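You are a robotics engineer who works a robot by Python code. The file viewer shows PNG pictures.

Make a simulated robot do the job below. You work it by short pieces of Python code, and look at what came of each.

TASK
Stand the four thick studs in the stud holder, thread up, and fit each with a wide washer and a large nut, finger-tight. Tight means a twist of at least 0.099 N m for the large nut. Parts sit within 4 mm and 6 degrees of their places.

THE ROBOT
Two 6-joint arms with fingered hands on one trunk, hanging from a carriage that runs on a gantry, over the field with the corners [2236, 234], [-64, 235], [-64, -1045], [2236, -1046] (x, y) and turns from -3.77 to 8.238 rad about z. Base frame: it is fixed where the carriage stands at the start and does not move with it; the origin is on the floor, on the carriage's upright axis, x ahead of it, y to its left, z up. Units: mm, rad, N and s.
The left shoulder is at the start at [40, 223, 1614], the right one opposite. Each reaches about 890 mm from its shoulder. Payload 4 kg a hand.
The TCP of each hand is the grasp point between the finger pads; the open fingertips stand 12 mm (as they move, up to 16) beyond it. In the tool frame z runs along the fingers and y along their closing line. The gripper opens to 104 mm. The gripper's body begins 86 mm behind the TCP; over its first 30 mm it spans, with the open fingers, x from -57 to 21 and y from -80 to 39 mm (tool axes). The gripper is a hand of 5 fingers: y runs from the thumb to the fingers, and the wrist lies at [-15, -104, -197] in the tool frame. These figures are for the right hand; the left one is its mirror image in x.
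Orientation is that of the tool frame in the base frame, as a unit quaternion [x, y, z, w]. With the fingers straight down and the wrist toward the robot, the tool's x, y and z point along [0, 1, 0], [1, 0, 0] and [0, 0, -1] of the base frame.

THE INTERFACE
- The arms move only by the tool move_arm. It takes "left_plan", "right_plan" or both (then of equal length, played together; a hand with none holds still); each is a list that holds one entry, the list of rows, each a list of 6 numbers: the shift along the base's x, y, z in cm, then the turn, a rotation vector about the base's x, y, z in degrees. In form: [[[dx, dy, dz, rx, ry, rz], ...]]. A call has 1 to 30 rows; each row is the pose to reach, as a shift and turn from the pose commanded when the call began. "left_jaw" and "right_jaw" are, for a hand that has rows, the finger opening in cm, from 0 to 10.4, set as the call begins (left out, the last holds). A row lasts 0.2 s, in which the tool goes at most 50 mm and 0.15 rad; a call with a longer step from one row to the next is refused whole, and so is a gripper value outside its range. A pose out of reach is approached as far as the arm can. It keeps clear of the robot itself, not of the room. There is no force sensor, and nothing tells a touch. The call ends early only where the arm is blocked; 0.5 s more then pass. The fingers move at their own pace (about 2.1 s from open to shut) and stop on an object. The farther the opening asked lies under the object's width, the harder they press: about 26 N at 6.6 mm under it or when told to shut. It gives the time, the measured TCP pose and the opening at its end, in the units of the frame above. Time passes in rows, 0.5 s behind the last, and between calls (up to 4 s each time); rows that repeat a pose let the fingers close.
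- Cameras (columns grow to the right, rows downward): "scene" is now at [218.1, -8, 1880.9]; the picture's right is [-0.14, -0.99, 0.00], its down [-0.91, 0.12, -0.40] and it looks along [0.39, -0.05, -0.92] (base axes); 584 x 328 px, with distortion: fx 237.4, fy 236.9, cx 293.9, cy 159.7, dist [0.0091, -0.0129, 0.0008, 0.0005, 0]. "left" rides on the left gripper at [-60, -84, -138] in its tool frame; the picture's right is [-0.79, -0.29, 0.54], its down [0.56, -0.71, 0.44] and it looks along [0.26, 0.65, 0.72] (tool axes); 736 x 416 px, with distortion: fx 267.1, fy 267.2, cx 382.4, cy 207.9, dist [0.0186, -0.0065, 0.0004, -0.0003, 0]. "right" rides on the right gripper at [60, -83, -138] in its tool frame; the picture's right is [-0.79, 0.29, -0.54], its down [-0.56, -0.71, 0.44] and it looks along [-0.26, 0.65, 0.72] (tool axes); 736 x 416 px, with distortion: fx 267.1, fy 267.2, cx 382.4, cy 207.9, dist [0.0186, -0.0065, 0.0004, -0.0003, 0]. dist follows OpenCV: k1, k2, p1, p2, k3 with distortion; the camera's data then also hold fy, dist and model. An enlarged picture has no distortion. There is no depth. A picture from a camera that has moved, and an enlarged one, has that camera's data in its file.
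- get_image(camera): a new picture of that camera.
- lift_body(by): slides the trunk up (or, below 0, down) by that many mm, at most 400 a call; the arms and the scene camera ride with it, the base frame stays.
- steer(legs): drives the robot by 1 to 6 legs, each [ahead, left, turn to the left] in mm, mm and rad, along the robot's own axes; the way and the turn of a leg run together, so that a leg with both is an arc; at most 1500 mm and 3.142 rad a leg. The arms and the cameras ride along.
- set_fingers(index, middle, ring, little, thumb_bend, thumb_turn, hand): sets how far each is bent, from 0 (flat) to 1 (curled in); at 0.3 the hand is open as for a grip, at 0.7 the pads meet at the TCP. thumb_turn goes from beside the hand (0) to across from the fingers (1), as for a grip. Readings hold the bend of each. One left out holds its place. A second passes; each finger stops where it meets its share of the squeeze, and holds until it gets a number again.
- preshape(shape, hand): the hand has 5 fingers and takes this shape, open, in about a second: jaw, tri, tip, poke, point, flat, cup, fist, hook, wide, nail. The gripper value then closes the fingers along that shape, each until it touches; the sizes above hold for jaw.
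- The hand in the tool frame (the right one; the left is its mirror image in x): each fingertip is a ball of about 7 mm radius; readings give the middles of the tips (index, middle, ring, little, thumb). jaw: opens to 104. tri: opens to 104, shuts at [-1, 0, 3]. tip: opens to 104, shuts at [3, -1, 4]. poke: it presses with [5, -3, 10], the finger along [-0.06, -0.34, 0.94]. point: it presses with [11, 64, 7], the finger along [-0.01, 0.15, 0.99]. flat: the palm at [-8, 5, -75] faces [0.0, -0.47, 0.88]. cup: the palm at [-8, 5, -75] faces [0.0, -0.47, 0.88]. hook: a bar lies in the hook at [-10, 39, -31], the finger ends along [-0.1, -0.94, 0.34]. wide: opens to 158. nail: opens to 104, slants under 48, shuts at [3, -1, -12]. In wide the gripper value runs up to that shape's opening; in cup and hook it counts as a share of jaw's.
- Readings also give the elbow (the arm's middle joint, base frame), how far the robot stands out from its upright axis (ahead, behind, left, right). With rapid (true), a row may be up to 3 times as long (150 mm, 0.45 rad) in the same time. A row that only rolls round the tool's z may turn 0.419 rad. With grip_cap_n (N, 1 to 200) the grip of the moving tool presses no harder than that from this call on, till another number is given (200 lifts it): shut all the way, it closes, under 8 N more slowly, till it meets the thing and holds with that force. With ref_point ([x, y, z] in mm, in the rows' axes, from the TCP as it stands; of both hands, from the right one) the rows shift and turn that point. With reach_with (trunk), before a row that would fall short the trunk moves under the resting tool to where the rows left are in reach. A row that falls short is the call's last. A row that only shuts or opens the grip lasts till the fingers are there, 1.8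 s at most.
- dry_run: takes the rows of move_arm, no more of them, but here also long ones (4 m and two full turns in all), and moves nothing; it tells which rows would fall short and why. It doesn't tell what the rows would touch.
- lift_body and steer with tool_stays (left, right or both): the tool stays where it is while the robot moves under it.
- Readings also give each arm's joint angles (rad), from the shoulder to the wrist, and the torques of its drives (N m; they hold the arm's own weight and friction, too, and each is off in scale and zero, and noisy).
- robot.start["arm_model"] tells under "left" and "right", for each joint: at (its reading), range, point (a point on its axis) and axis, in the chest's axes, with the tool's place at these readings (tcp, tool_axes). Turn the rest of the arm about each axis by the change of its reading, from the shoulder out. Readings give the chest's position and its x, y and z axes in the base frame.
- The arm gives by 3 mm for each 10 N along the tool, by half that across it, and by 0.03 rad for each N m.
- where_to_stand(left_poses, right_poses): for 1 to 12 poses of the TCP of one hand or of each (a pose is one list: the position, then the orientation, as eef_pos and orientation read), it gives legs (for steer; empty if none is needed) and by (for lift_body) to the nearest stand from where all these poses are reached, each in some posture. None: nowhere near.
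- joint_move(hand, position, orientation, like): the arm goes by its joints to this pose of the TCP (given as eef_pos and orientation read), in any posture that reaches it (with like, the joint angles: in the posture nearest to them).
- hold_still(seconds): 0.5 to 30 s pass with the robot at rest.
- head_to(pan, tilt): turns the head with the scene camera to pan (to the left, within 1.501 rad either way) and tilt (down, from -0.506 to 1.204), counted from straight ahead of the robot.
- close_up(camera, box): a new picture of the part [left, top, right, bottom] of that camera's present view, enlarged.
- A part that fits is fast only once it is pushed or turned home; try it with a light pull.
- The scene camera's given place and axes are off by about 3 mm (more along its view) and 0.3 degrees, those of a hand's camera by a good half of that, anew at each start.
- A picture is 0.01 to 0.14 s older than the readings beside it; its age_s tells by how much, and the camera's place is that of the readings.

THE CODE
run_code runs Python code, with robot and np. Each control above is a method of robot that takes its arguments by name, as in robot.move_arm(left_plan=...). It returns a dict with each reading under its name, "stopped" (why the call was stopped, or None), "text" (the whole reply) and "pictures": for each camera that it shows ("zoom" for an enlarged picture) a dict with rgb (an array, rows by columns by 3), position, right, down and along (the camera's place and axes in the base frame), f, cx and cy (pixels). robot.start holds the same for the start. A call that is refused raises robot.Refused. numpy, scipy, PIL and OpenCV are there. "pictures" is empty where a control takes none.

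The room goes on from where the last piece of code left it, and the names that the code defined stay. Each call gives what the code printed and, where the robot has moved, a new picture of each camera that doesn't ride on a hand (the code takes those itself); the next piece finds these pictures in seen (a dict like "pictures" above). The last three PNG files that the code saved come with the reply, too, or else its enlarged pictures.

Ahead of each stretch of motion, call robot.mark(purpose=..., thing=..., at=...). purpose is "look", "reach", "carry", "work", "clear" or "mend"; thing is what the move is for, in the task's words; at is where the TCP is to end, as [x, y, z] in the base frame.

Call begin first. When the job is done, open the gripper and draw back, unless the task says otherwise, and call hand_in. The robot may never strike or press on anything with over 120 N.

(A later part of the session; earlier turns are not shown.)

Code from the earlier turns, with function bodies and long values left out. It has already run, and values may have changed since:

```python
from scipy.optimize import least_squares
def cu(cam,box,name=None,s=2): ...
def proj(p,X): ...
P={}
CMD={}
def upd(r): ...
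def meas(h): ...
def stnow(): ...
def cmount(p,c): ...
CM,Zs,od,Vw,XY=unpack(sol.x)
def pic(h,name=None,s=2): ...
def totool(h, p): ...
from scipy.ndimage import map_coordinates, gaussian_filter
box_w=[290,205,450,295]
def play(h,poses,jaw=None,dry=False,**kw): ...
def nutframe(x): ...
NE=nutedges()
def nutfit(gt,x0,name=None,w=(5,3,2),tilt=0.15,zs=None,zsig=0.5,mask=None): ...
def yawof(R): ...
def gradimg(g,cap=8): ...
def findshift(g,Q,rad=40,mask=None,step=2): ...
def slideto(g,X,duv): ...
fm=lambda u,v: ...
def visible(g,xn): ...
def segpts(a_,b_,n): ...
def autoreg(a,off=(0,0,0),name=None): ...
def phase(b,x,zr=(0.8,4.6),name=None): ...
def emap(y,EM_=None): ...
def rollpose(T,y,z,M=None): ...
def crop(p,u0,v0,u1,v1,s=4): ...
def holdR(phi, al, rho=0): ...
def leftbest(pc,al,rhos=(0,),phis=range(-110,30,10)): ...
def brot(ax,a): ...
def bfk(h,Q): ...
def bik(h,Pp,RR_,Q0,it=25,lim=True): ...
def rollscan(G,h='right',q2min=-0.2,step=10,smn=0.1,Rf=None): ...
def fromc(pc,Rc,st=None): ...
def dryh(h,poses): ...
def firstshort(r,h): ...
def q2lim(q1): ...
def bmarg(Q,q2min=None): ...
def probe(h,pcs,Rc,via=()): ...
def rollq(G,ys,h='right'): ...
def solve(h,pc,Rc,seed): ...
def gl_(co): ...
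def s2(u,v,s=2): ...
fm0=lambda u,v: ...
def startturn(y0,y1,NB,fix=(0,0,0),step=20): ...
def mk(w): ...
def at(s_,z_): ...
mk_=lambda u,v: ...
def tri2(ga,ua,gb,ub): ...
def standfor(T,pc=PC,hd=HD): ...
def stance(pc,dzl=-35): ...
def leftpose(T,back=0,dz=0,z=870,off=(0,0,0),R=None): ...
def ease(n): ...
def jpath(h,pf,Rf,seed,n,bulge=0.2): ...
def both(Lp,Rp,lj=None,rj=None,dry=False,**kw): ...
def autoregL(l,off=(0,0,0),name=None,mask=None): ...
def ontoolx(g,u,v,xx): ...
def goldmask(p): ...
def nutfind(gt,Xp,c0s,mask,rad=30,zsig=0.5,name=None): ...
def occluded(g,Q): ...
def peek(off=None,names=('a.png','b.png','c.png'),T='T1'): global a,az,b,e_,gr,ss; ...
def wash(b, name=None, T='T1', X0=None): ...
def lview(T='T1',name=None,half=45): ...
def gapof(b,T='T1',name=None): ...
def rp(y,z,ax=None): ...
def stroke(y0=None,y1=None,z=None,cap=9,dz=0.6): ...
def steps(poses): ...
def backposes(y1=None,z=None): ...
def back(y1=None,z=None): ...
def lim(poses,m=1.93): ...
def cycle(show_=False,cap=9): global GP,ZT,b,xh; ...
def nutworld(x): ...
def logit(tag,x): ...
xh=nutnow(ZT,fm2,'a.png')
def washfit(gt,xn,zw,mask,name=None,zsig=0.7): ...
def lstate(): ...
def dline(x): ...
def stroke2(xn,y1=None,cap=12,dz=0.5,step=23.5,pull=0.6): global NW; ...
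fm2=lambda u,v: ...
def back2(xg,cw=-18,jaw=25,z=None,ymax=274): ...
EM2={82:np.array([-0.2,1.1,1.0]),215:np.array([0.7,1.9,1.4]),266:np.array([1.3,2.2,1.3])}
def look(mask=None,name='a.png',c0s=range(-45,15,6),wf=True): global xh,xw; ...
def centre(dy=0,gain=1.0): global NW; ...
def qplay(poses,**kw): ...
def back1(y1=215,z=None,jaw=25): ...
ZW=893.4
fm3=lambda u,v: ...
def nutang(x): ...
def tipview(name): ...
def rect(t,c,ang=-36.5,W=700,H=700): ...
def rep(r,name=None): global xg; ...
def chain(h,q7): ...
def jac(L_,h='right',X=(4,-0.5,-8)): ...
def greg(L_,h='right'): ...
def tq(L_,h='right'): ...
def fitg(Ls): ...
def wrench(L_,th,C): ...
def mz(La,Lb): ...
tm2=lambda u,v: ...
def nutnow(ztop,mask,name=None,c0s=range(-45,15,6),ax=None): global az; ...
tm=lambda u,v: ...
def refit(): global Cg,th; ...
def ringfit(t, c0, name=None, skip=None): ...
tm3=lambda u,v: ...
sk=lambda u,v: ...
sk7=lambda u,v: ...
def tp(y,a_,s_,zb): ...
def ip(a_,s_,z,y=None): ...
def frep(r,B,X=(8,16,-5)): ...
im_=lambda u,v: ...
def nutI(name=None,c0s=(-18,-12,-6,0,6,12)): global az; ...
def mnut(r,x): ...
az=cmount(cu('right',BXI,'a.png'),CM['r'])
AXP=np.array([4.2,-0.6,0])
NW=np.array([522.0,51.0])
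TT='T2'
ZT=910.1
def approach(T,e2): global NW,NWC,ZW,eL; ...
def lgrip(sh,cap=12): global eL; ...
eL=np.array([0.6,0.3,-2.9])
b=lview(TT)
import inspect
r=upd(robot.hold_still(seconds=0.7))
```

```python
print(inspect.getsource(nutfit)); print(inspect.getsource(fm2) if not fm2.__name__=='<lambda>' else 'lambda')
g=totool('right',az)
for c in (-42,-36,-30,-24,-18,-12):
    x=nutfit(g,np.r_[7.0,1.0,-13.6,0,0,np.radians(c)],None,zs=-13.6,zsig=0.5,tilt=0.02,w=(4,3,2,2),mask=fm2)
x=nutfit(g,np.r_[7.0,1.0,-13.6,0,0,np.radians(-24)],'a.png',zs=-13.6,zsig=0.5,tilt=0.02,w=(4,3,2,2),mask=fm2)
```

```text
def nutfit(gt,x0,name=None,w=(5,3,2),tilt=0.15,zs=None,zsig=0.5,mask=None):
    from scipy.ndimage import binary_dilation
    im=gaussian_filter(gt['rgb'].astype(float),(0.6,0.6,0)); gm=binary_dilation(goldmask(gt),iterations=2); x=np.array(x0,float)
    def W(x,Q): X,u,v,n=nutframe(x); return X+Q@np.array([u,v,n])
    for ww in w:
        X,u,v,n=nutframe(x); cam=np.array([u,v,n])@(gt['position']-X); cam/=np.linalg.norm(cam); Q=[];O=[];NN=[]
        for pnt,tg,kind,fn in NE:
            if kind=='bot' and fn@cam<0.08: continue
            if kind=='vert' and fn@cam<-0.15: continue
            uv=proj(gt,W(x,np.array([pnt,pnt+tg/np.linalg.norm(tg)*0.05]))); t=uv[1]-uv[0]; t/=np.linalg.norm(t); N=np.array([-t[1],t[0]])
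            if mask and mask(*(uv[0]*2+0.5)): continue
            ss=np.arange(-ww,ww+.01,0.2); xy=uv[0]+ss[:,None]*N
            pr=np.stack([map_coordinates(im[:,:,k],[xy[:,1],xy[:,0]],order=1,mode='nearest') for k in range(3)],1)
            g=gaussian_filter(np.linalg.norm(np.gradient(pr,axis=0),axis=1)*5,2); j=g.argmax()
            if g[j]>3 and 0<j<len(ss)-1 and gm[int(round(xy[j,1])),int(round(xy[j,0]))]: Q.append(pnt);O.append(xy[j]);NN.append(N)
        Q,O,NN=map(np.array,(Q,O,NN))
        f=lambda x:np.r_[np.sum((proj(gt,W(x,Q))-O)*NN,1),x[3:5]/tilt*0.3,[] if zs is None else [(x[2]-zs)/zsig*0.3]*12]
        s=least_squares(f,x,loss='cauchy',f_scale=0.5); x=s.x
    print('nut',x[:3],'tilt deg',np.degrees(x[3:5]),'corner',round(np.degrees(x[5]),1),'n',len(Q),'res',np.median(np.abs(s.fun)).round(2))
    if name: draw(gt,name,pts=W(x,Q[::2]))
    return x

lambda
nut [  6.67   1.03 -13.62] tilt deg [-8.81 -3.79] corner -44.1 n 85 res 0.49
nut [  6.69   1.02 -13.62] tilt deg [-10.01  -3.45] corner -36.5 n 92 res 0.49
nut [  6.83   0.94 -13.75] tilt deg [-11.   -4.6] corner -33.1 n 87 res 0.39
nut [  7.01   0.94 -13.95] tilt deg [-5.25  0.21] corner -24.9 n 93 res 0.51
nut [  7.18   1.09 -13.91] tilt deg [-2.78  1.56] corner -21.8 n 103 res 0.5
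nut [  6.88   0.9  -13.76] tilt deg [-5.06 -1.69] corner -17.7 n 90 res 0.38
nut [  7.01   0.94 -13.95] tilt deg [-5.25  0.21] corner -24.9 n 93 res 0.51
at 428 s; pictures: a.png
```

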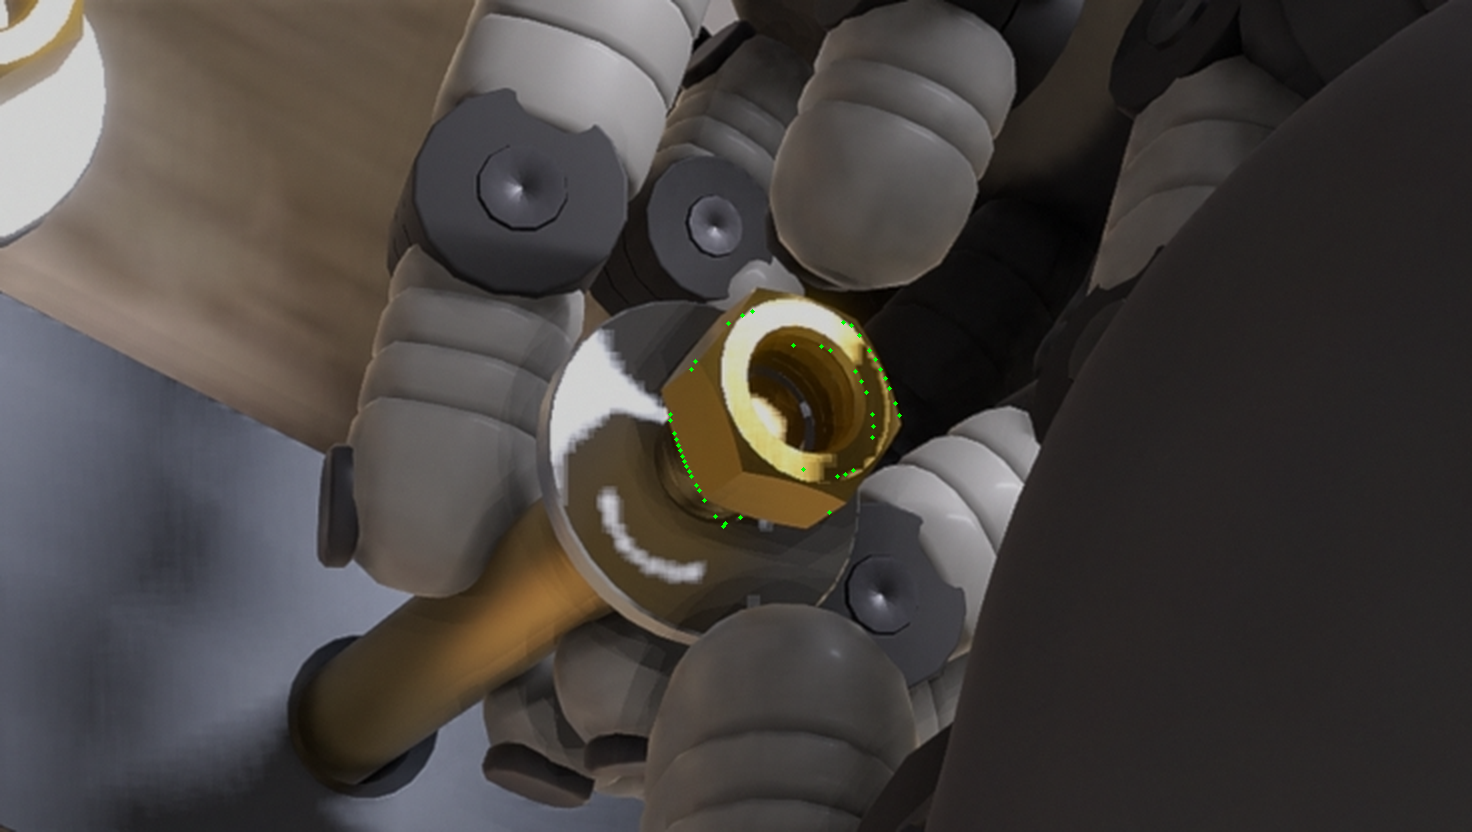

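```python
z=cu('right',[350,228,398,268],'a.png',2); print(z['rgb'].shape)
print(NE[0], len(NE))
pts=np.array([q[0] for q in NE]); print(pts.min(0),pts.max(0))
```

```text
(416, 736, 3)
(array([ 7.39,  0.19, -0.66]), array([-0.02,  0.03,  0.01]), 'top', array([0.87, 0.5 , 0.  ])) 366
[-7.5  -6.5  -6.35] [7.5 6.5 0. ]
at 428 s; pictures: a.png
```

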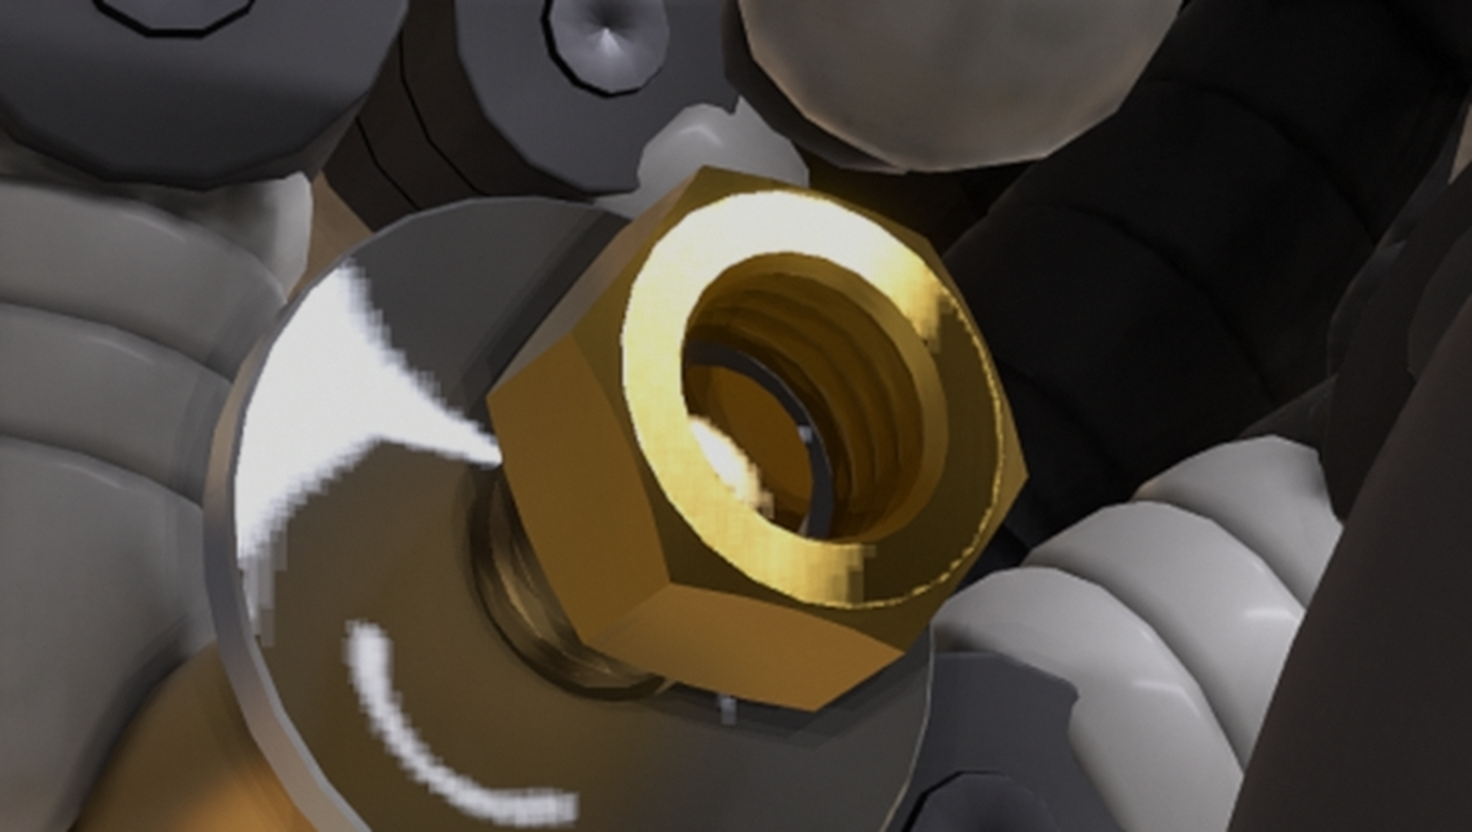

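```python
gz=totool('right',cmount(z,CM['r']))
top=np.array([(704,166),(930,243),(1027,476),(904,654),(670,583),(575,332)],float); bot={5:(488,397),4:(583,641),3:(818,711)}
vz=sorted(set(np.round([q[0][2] for q in NE if q[2]=='vert'],2))); print(vz[0],vz[-1])
best=None
for sgn in(1,-1):
  for k0 in range(6):
    def f(x):
        X,u,v,n=nutframe(x); B=np.array([u,v,n]); Q=[[7.5*np.cos(sgn*(k+k0)*np.pi/3),7.5*np.sin(sgn*(k+k0)*np.pi/3),-0.72] for k in range(6)]+[[7.5*np.cos(sgn*(k+k0)*np.pi/3),7.5*np.sin(sgn*(k+k0)*np.pi/3),-5.8] for k in bot]
        return (proj(gz,X+np.array(Q)@B)-(np.r_[top,np.array(list(bot.values()))]-0.5)/2).ravel()
    s=least_squares(f,np.r_[7,1,-13.6,0,0,-0.3])
    if best is None or s.cost<best.cost: best=s
x=best.x; print(x[:3],np.degrees(x[3:]),np.degrees(x[5])%60-60,best.fun.round(1))
```

```text
-5.3 -1.2
[  7.67   2.55 -12.74] [   2.49    0.54 1244.57] -15.4267763811838 [ 1.5  0.4 -0.2 -0.9  0.6  0.5  0.3 -0.9  0.4 -0.5 -1.5  0.1  0.3  0.6  0.5  1.  -2.  -0.3]
at 428 s; pictures: none, as the robot has not moved
```

```python
x0=np.r_[x[:5],np.radians(-15.4)]
g=totool('right',az)
x1=nutfit(g,x0,'a.png',zs=-13.2,zsig=0.5,tilt=0.05,w=(3,2,2),mask=fm2)
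print(nutworld(x1), P['T2'])
```

```text
nut [  8.02   2.19 -13.28] tilt deg [2.38 1.04] corner -15.6 n 213 res 0.18
[584.41  48.65] [582.6   52.66 904.2 ]
at 428 s; pictures: a.png
```

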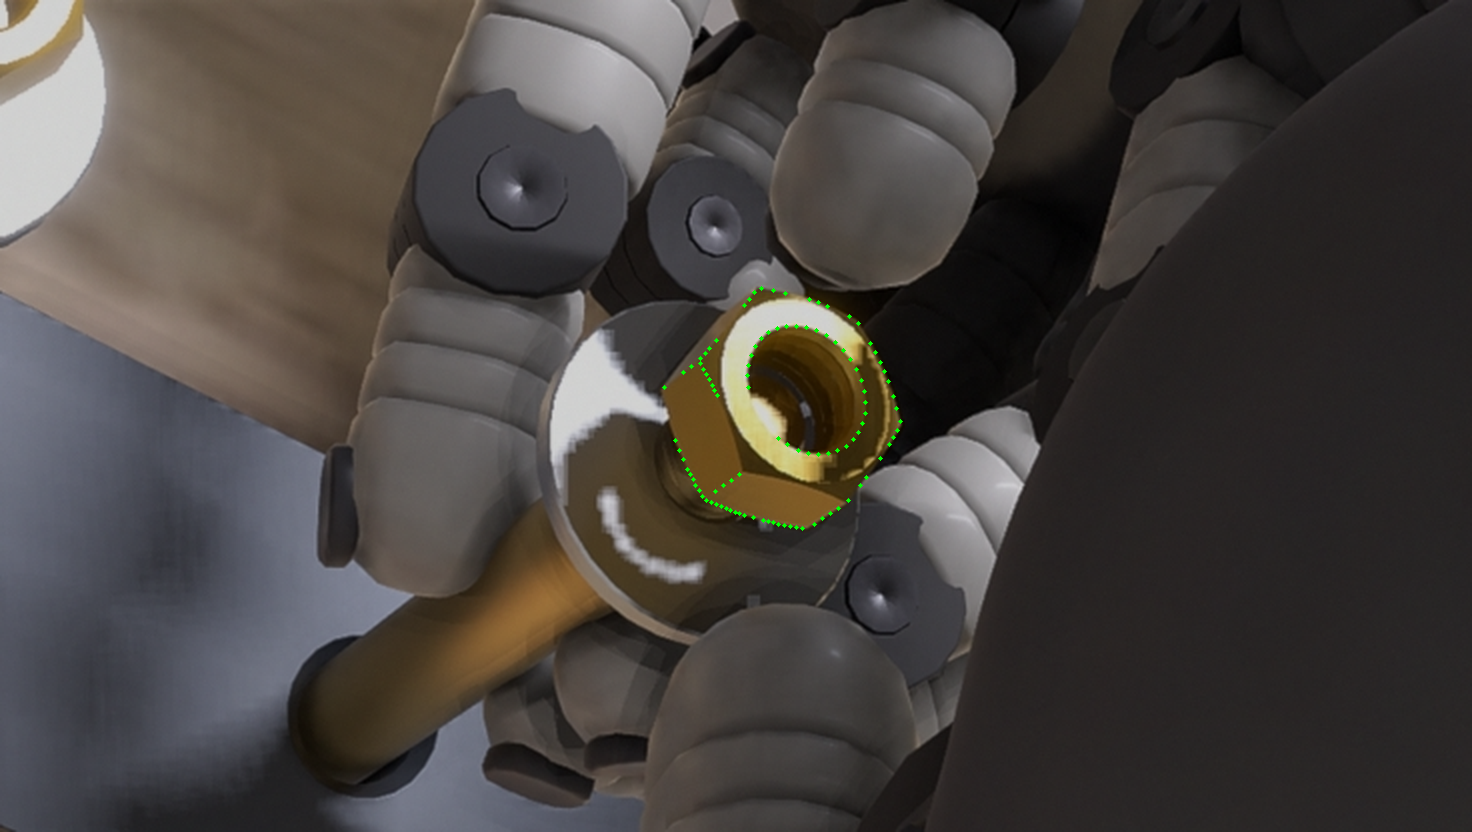

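```python
import io,contextlib
def nutq(ztop,mask,name=None,c0s=range(-45,15,6),ax=None,rad=90):
    global az,FQ
    ax=AXP if ax is None else ax
    az=cmount(cu('right',box_w),CM['r']); p,R=CMD['right']; y=yawof(R)%360; gt=totool('right',az); Xp=np.array([ax[0],ax[1],p[2]+emap(y,EM2)[2]-ztop]); G_=gradimg(gt); c=[]
    for c0_ in c0s:
        xs=np.r_[Xp,0,0,np.radians(c0_)]; xs[:3]=slideto(gt,Xp,findshift(gt,visible(gt,xs),rad,mask,2)); xs[2]=Xp[2] if abs(xs[2]-Xp[2])<0.01 else xs[2]
        d=xs[:3]-gt['position']; xs[:3]=gt['position']+d*(Xp[2]-gt['position'][2])/d[2]
        q_=proj(gt,visible(gt,xs)); q_=q_[[not mask(*(w*2+0.5)) for w in q_]]
        c.append((map_coordinates(G_,[q_[:,1],q_[:,0]],order=1).mean(),xs))
    c.sort(key=lambda a:-a[0]); out=[]
    for s_,xs in c[:3]:
        b=io.StringIO()
        with contextlib.redirect_stdout(b): x=nutfit(gt,xs,None,zs=Xp[2],zsig=0.5,tilt=0.04,w=(3,2,2),mask=mask)
        t=b.getvalue().split(); n=int(t[t.index('n')+1]); res=float(t[-1]); out.append((n/(res+0.15),n,res,x))
    _,n,res,x=max(out,key=lambda a:a[0]); FQ=(n,res)
    if name: 
        with contextlib.redirect_stdout(io.StringIO()): nutfit(gt,x,name,zs=Xp[2],zsig=0.5,tilt=0.04,w=(2,),mask=mask)
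    print(f"  y {y:.0f} nut {x[:3].round(1)} tilt {np.degrees(x[3:5]).round(1)} corner {np.degrees(x[5]):.1f} n {n} res {res} d {dline(x):.1f} NW {nutworld(x).round(1)} ang {nutang(x):.1f}")
    return x
xh=nutq(ZT,fm2)
robot.mark(purpose='work',thing='large nut, run down the thick stud',at=[584,49,896])
r=centre(-2); xh=nutq(ZT,fm2,'a.png'); print(r['t'],lstate())
```

```text
y 266 nut [  8.    2.1 -13.4] tilt [2.4 1.1] corner -15.6 n 213 res 0.19 d 3.8 NW [584.4  48.7] ang 41.1
  y 264 nut [  4.   -1.2 -13.2] tilt [2.3 0.8] corner -15.9 n 232 res 0.15 d 0.8 NW [584.3  49.3] ang 39.4
428.5 (array([ 0.7, -0.2, -2.7]), 7.8)
at 429 s; pictures: scene, a.png
```

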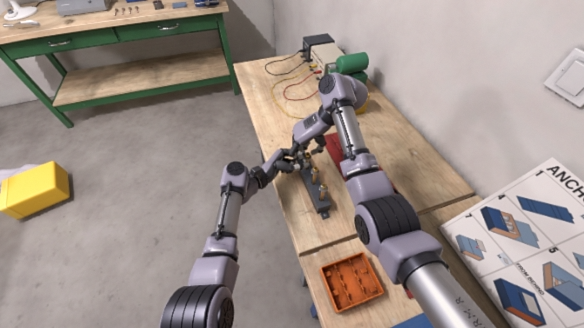

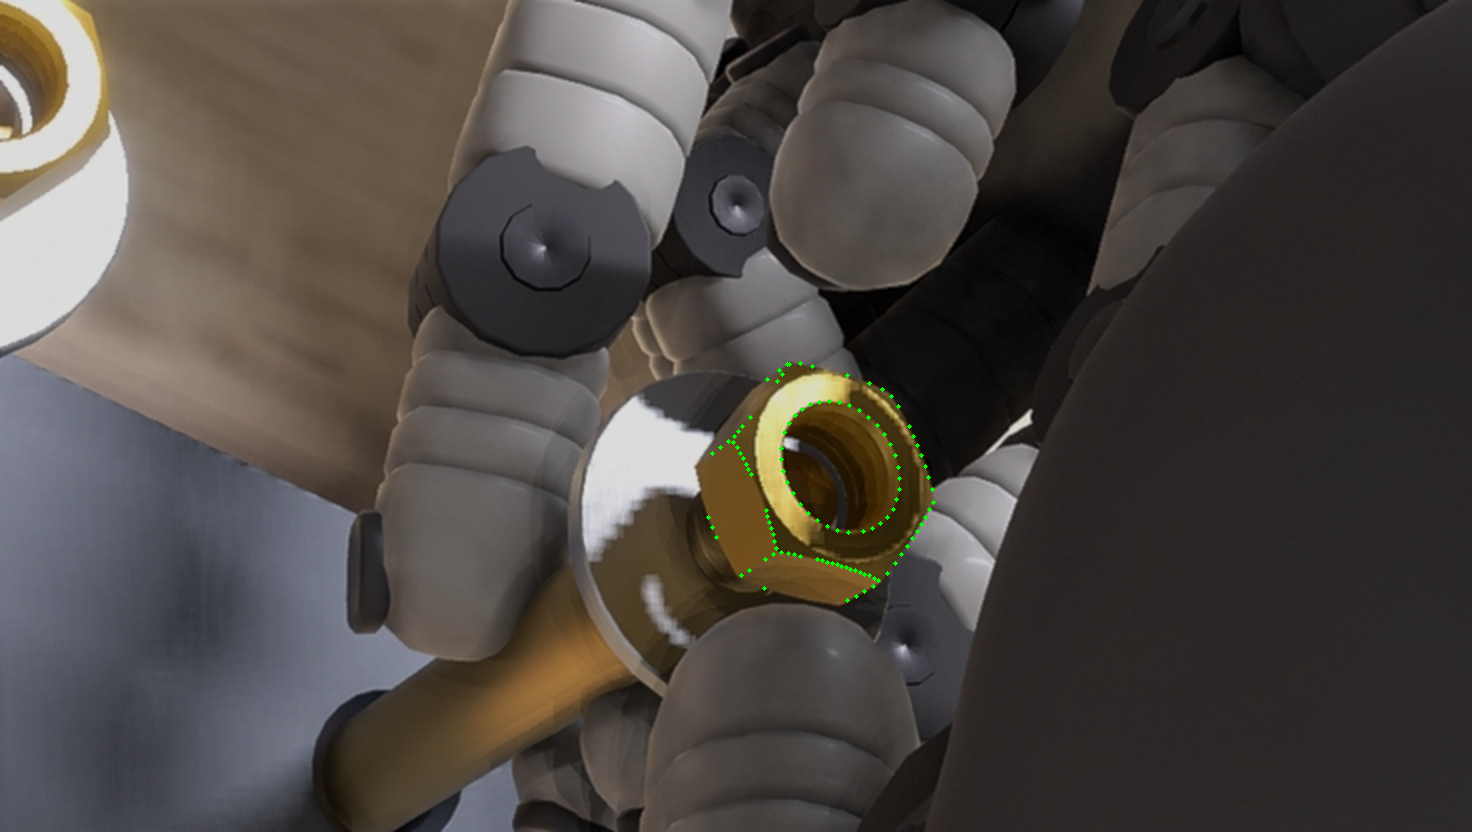

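```python
y0=yawof(CMD['right'][1])%360
r=stroke2(xh,80,cap=10,pull=0,dz=0.5,step=23); ZT-=0.625*(y0-80)/180
print(r['t'],r['right_gripper_width'],lstate())
xg=nutq(ZT,fm,'a.png',c0s=range(-46,10,6))
```

```text
431.5 7.3 (array([ 1. , -1. , -2.9]), 8.5)
  y 80 nut [  4.1  -0.3 -12. ] tilt [-1.8 -1.9] corner -20.9 n 107 res 0.16 d 0.7 NW [584.3  50.3] ang 40.9
at 431 s; pictures: scene, a.png
```

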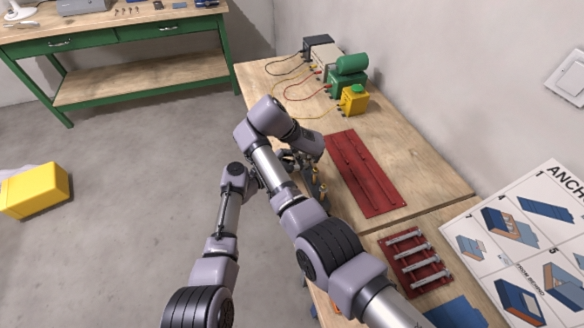

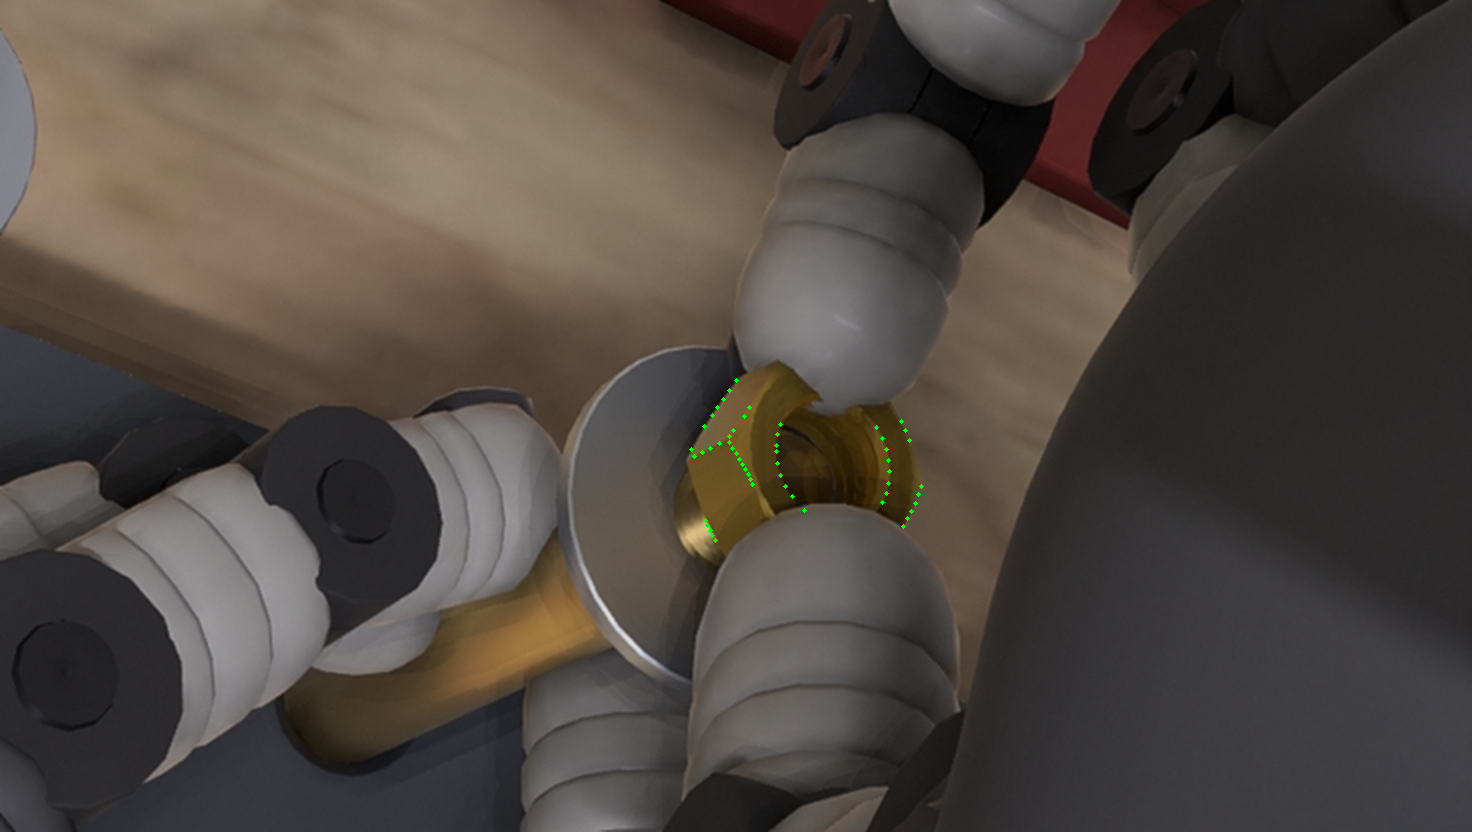

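```python
NS={'T2':1,'T3':0,'T4':0}
def cycle(jaw=25,zw=None,mask=None,cap=10):
    global ZT,ZW,xh,xg,NW
    mask=mask or fm2; ZW=zw or float(np.clip(ZT-13.5,894.8,897))
    r=back2(xg,jaw=jaw)
    if r.get('short'): return False
    xh=nutq(ZT,mask,'a.png',c0s=range(-42,7,6))
    if FQ[0]<110 or FQ[1]>0.33: print('poor fit'); return False
    c=np.degrees(xh[5])
    if abs(dline(xh)-0.8)>1.3 or abs(c+18)>9 or abs(xh[1]+0.6)>2.5:
        y=yawof(CMD['right'][1])%360; dy=float(np.clip(-18-c,-12,min(12,274-y)))
        if abs(c+18)>20 or abs(dline(xh))>6: print('far off'); return False
        centre(dy); xh=nutq(ZT,mask,'a.png',c0s=range(-42,7,6))
        if abs(dline(xh)-0.8)>1.6: print('still off'); return False
    return turn(cap)
def turn(cap=10,y1=80):
    global ZT,xg
    y0=yawof(CMD['right'][1])%360
    r=stroke2(xh,y1,cap=cap,pull=0,dz=0.5*(y0-y1)/180,step=23.5)
    xg=nutq(ZT-0.625*(y0-y1)/180,fm,'b.png',c0s=range(-46,10,6)); lag=np.degrees(xh[5]-xg[5]); ZT-=0.625*(y0-y1-max(lag,0))/180; NS[TT]+=1
    print('stroke',NS[TT],'t',r['t'],'w',r['right_gripper_width'],'left',lstate(),'ZT',round(ZT,2))
    return (not r.get('short')) and 5.5<r['right_gripper_width']<11 and -33<np.degrees(xg[5])<-10 and FQ[1]<0.35
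for k in range(2):
    if not cycle(): print('STOP'); break
```

```text
y 263 nut [  2.8  -1.9 -12.4] tilt [1.7 0.5] corner -16.8 n 214 res 0.18 d -0.2 NW [583.3  51.4] ang 39.8
  y 80 nut [  2.8  -1.7 -13.1] tilt [-1.7 -1.5] corner -22.6 n 117 res 0.15 d -0.2 NW [583.3  51.6] ang 42.6
stroke 2 t 438.0 w 6.1 left (array([ 0.9, -0.9, -3.3]), 7.3) ZT 908.85
  y 265 nut [  4.3   0.6 -11.6] tilt [0.4 0.8] corner -16.4 n 242 res 0.17 d 0.7 NW [583.4  50.3] ang 41.0
  y 80 nut [  4.6   0.1 -11.6] tilt [-1.4 -2.6] corner -20.5 n 96 res 0.21 d 1.0 NW [583.1  50. ] ang 40.5
stroke 3 t 445.1 w 6.5 left (array([-0. , -1.1, -4.1]), 6.4) ZT 908.22
at 445 s; pictures: scene, a.png, b.png
```

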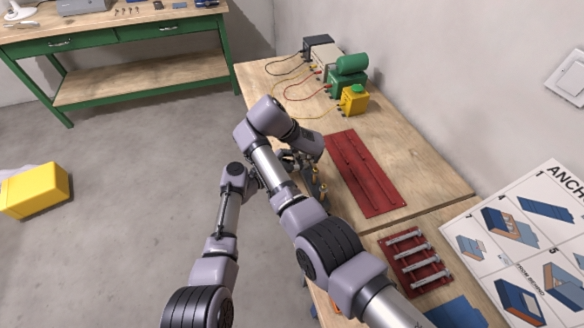

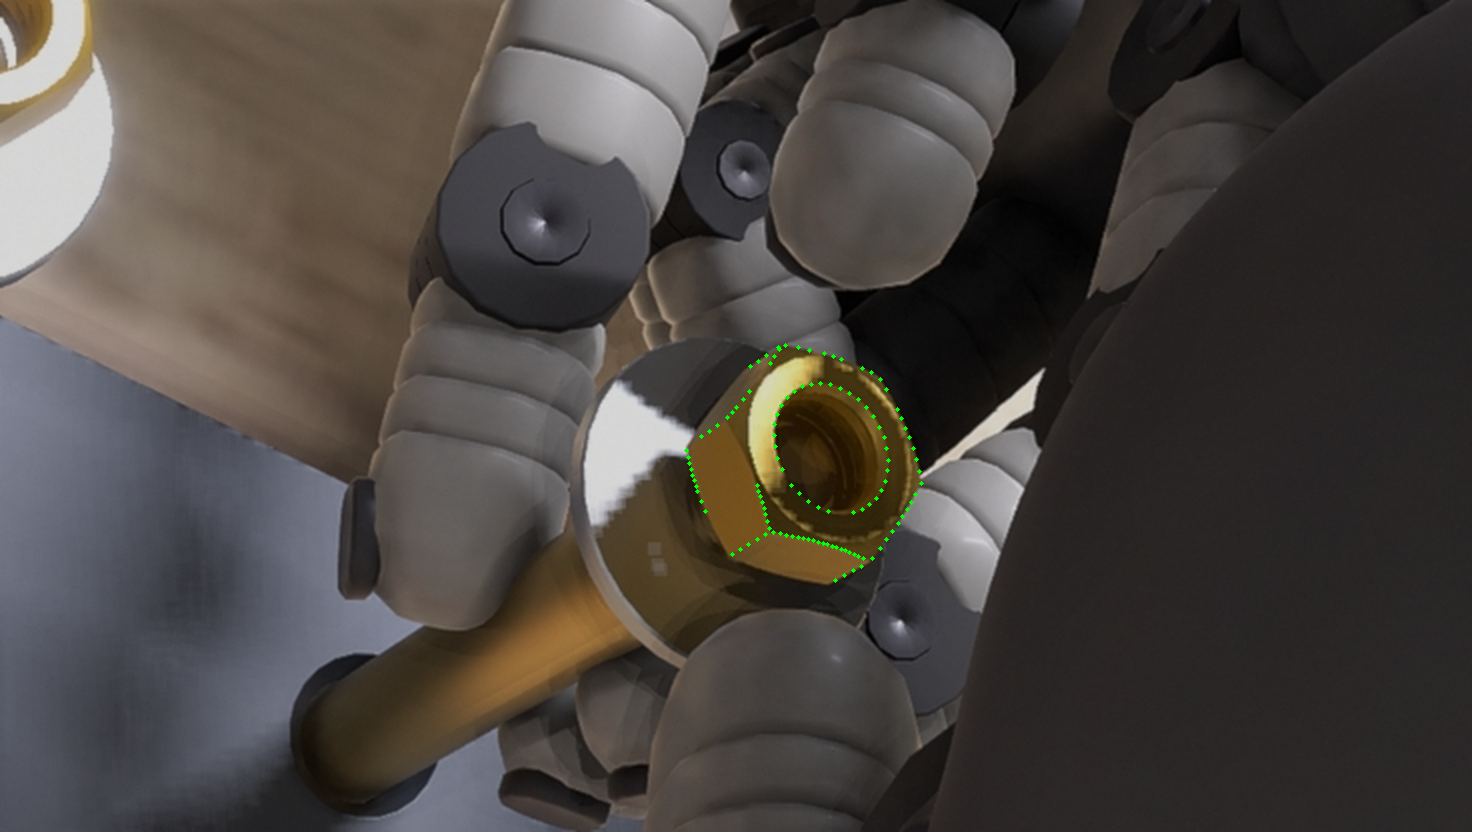

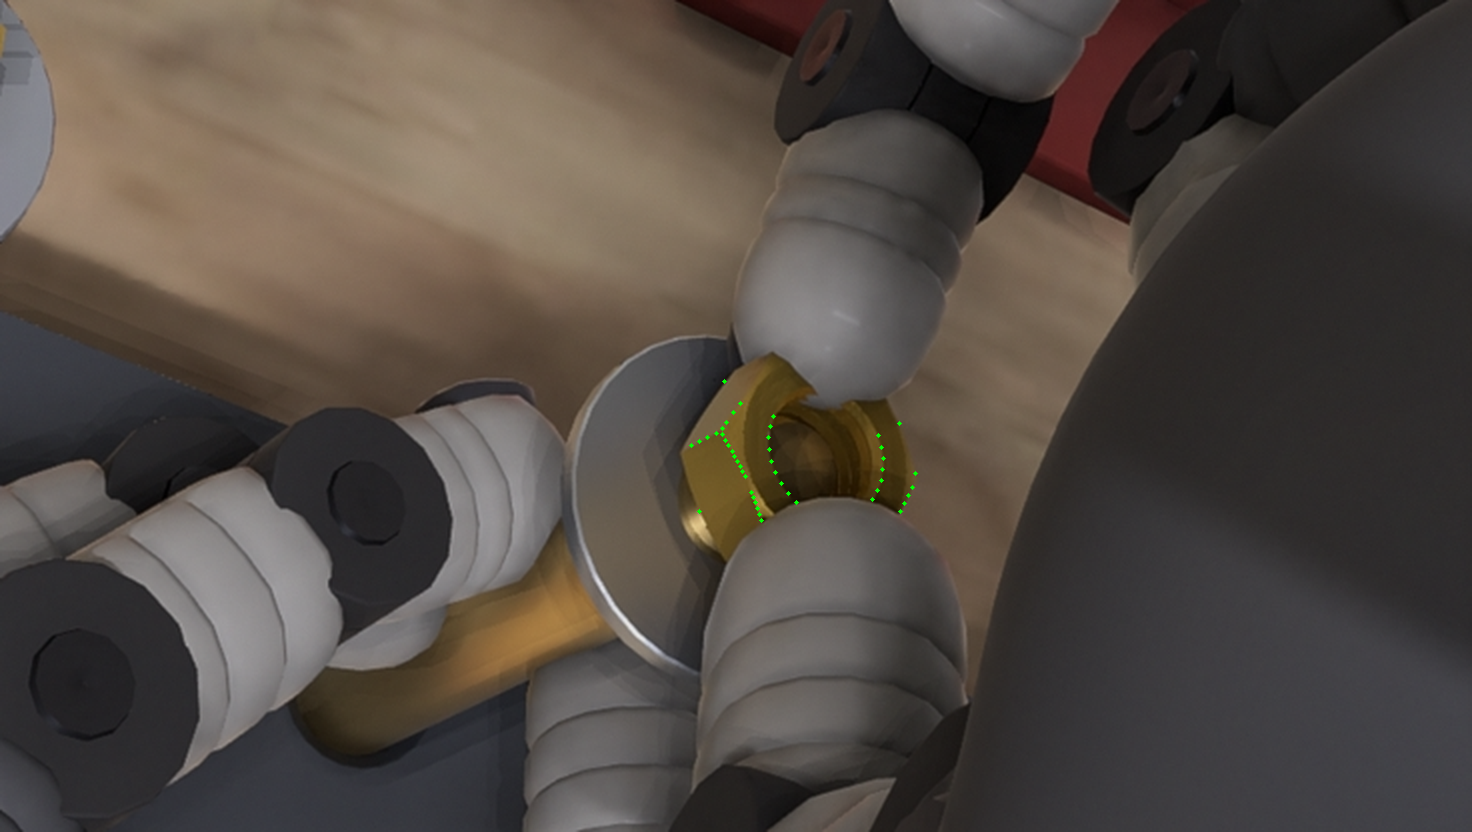

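```python
print((meas('right')[0]-CMD['right'][0]).round(1), stnow())
for k in range(3):
    if not cycle(): print('STOP'); break
    print((meas('right')[0]-CMD['right'][0]).round(1))
```

```text
[-0.   2.5  2.9] (1228.7, -174.3, 1172.2, np.float64(176.73245384197796))
  y 262 nut [  4.   -1.3 -13.5] tilt [2.3 0.4] corner -17.2 n 226 res 0.17 d 0.8 NW [583.5  51.5] ang 39.7
  y 80 nut [  4.3  -0.5 -12.9] tilt [-1.6 -1. ] corner -22.3 n 110 res 0.11 d 0.9 NW [583.3  52.3] ang 42.3
stroke 4 t 451.6 w 7.6 left (array([ 0.4, -0.8, -4.1]), 6.3) ZT 907.61
[1.4 1.6 0. ]
  y 264 nut [  4.8  -0.5 -12.3] tilt [1.9 0.2] corner -19.0 n 232 res 0.18 d 1.4 NW [584.2  51.5] ang 43.4
  y 80 nut [  5.   -0.6 -12. ] tilt [-1.6 -1.3] corner -21.9 n 104 res 0.19 d 1.6 NW [583.4  52.6] ang 41.9
stroke 5 t 458.3 w 7.9 left (array([ 0.2, -0.6, -4.1]), 6.8) ZT 906.98
[0.1 1.8 3. ]
  y 264 nut [  4.8   0.  -11.7] tilt [2.1 0.2] corner -18.5 n 223 res 0.15 d 1.3 NW [585.   51.4] ang 42.4
  y 80 nut [  5.1   0.1 -11.6] tilt [-2.2 -0.4] corner -18.3 n 90 res 0.17 d 1.6 NW [584.3  52.5] ang 38.3
stroke 6 t 465.6 w 7.3 left (array([-0. , -0.7, -4. ]), 6.4) ZT 906.34
[-1.1  3.   1.5]
at 466 s; pictures: scene, a.png, b.png
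```

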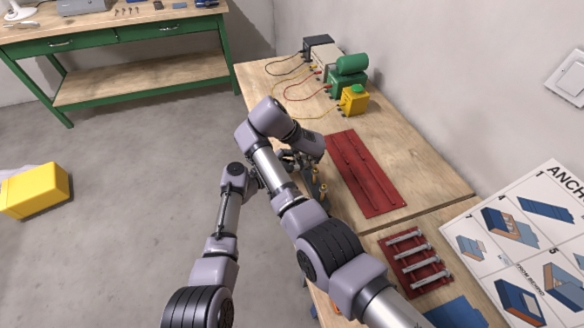

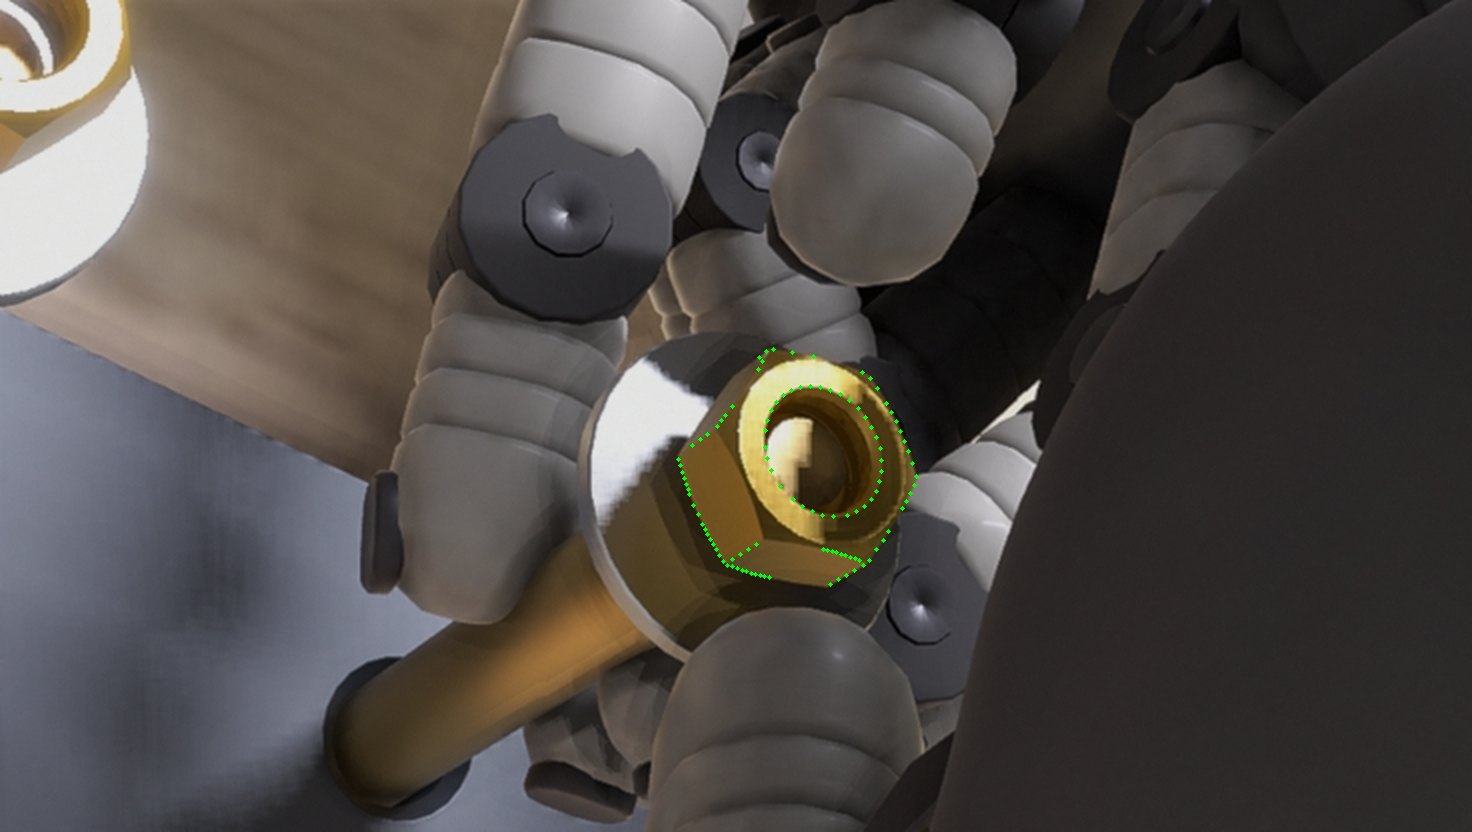

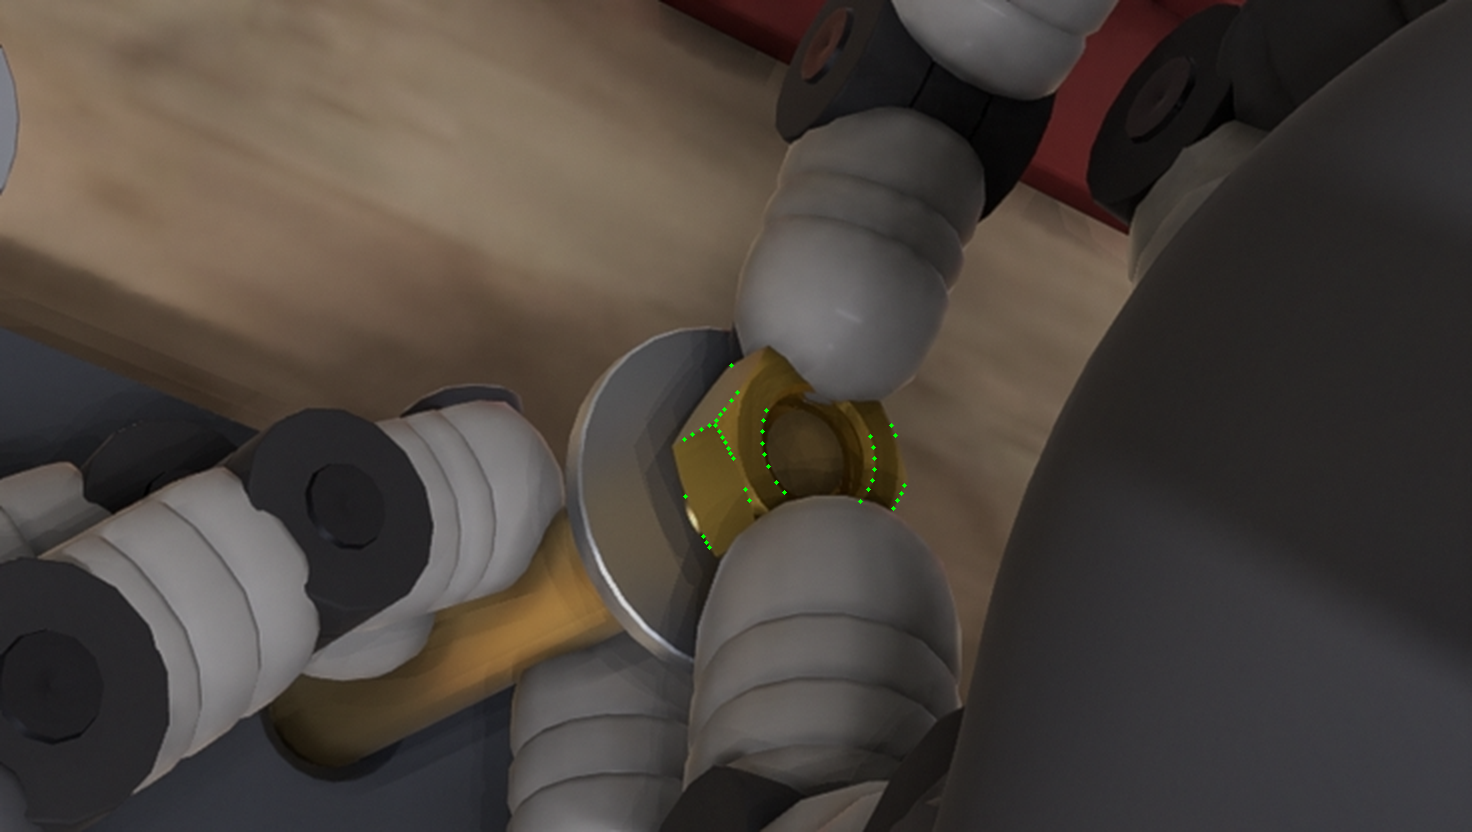

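```python
for zw in (894.6,894.3,894.0):
    if not cycle(jaw=24,zw=zw): print('STOP'); break
    print((meas('right')[0]-CMD['right'][0]).round(1))
```

```text
y 260 nut [  3.5   0.4 -11.7] tilt [ 2.2 -0.5] corner -16.7 n 226 res 0.12 d -0.1 NW [584.4  51. ] ang 37.0
  y 80 nut [  3.4   0.8 -10. ] tilt [-2.  -0.8] corner -14.4 n 90 res 0.22 d -0.3 NW [584.6  51.4] ang 34.4
stroke 7 t 472.2 w 8.4 left (array([-0.5, -0.9, -3.9]), 7.0) ZT 905.71
[-0.6  3.4  2.5]
  y 256 nut [  3.8  -1.5 -11.3] tilt [ 1.5 -1. ] corner -16.2 n 219 res 0.12 d 0.7 NW [584.4  52.4] ang 32.6
  y 80 nut [  4.4  -0.4 -10.9] tilt [-2.1 -0.3] corner -19.0 n 96 res 0.12 d 1.0 NW [584.1  53.5] ang 39.0
stroke 8 t 478.5 w 6.4 left (array([-0. , -1.9, -3.5]), 5.7) ZT 905.11
[-0.   1.9  1.3]
  y 261 nut [  3.7  -0.8 -10.7] tilt [ 1.2 -1.4] corner -16.9 n 207 res 0.16 d 0.4 NW [584.2  53.2] ang 37.9
  y 80 nut [ 3.8  0.4 -8.2] tilt [-1.3  0.7] corner -10.5 n 96 res 0.17 d 0.2 NW [584.4  54.4] ang 30.5
stroke 9 t 485.0 w 8.2 left (array([-0. , -2.2, -3.6]), 6.2) ZT 904.48
[-1.2  1.9  4.4]
at 485 s; pictures: scene, a.png, b.png
```

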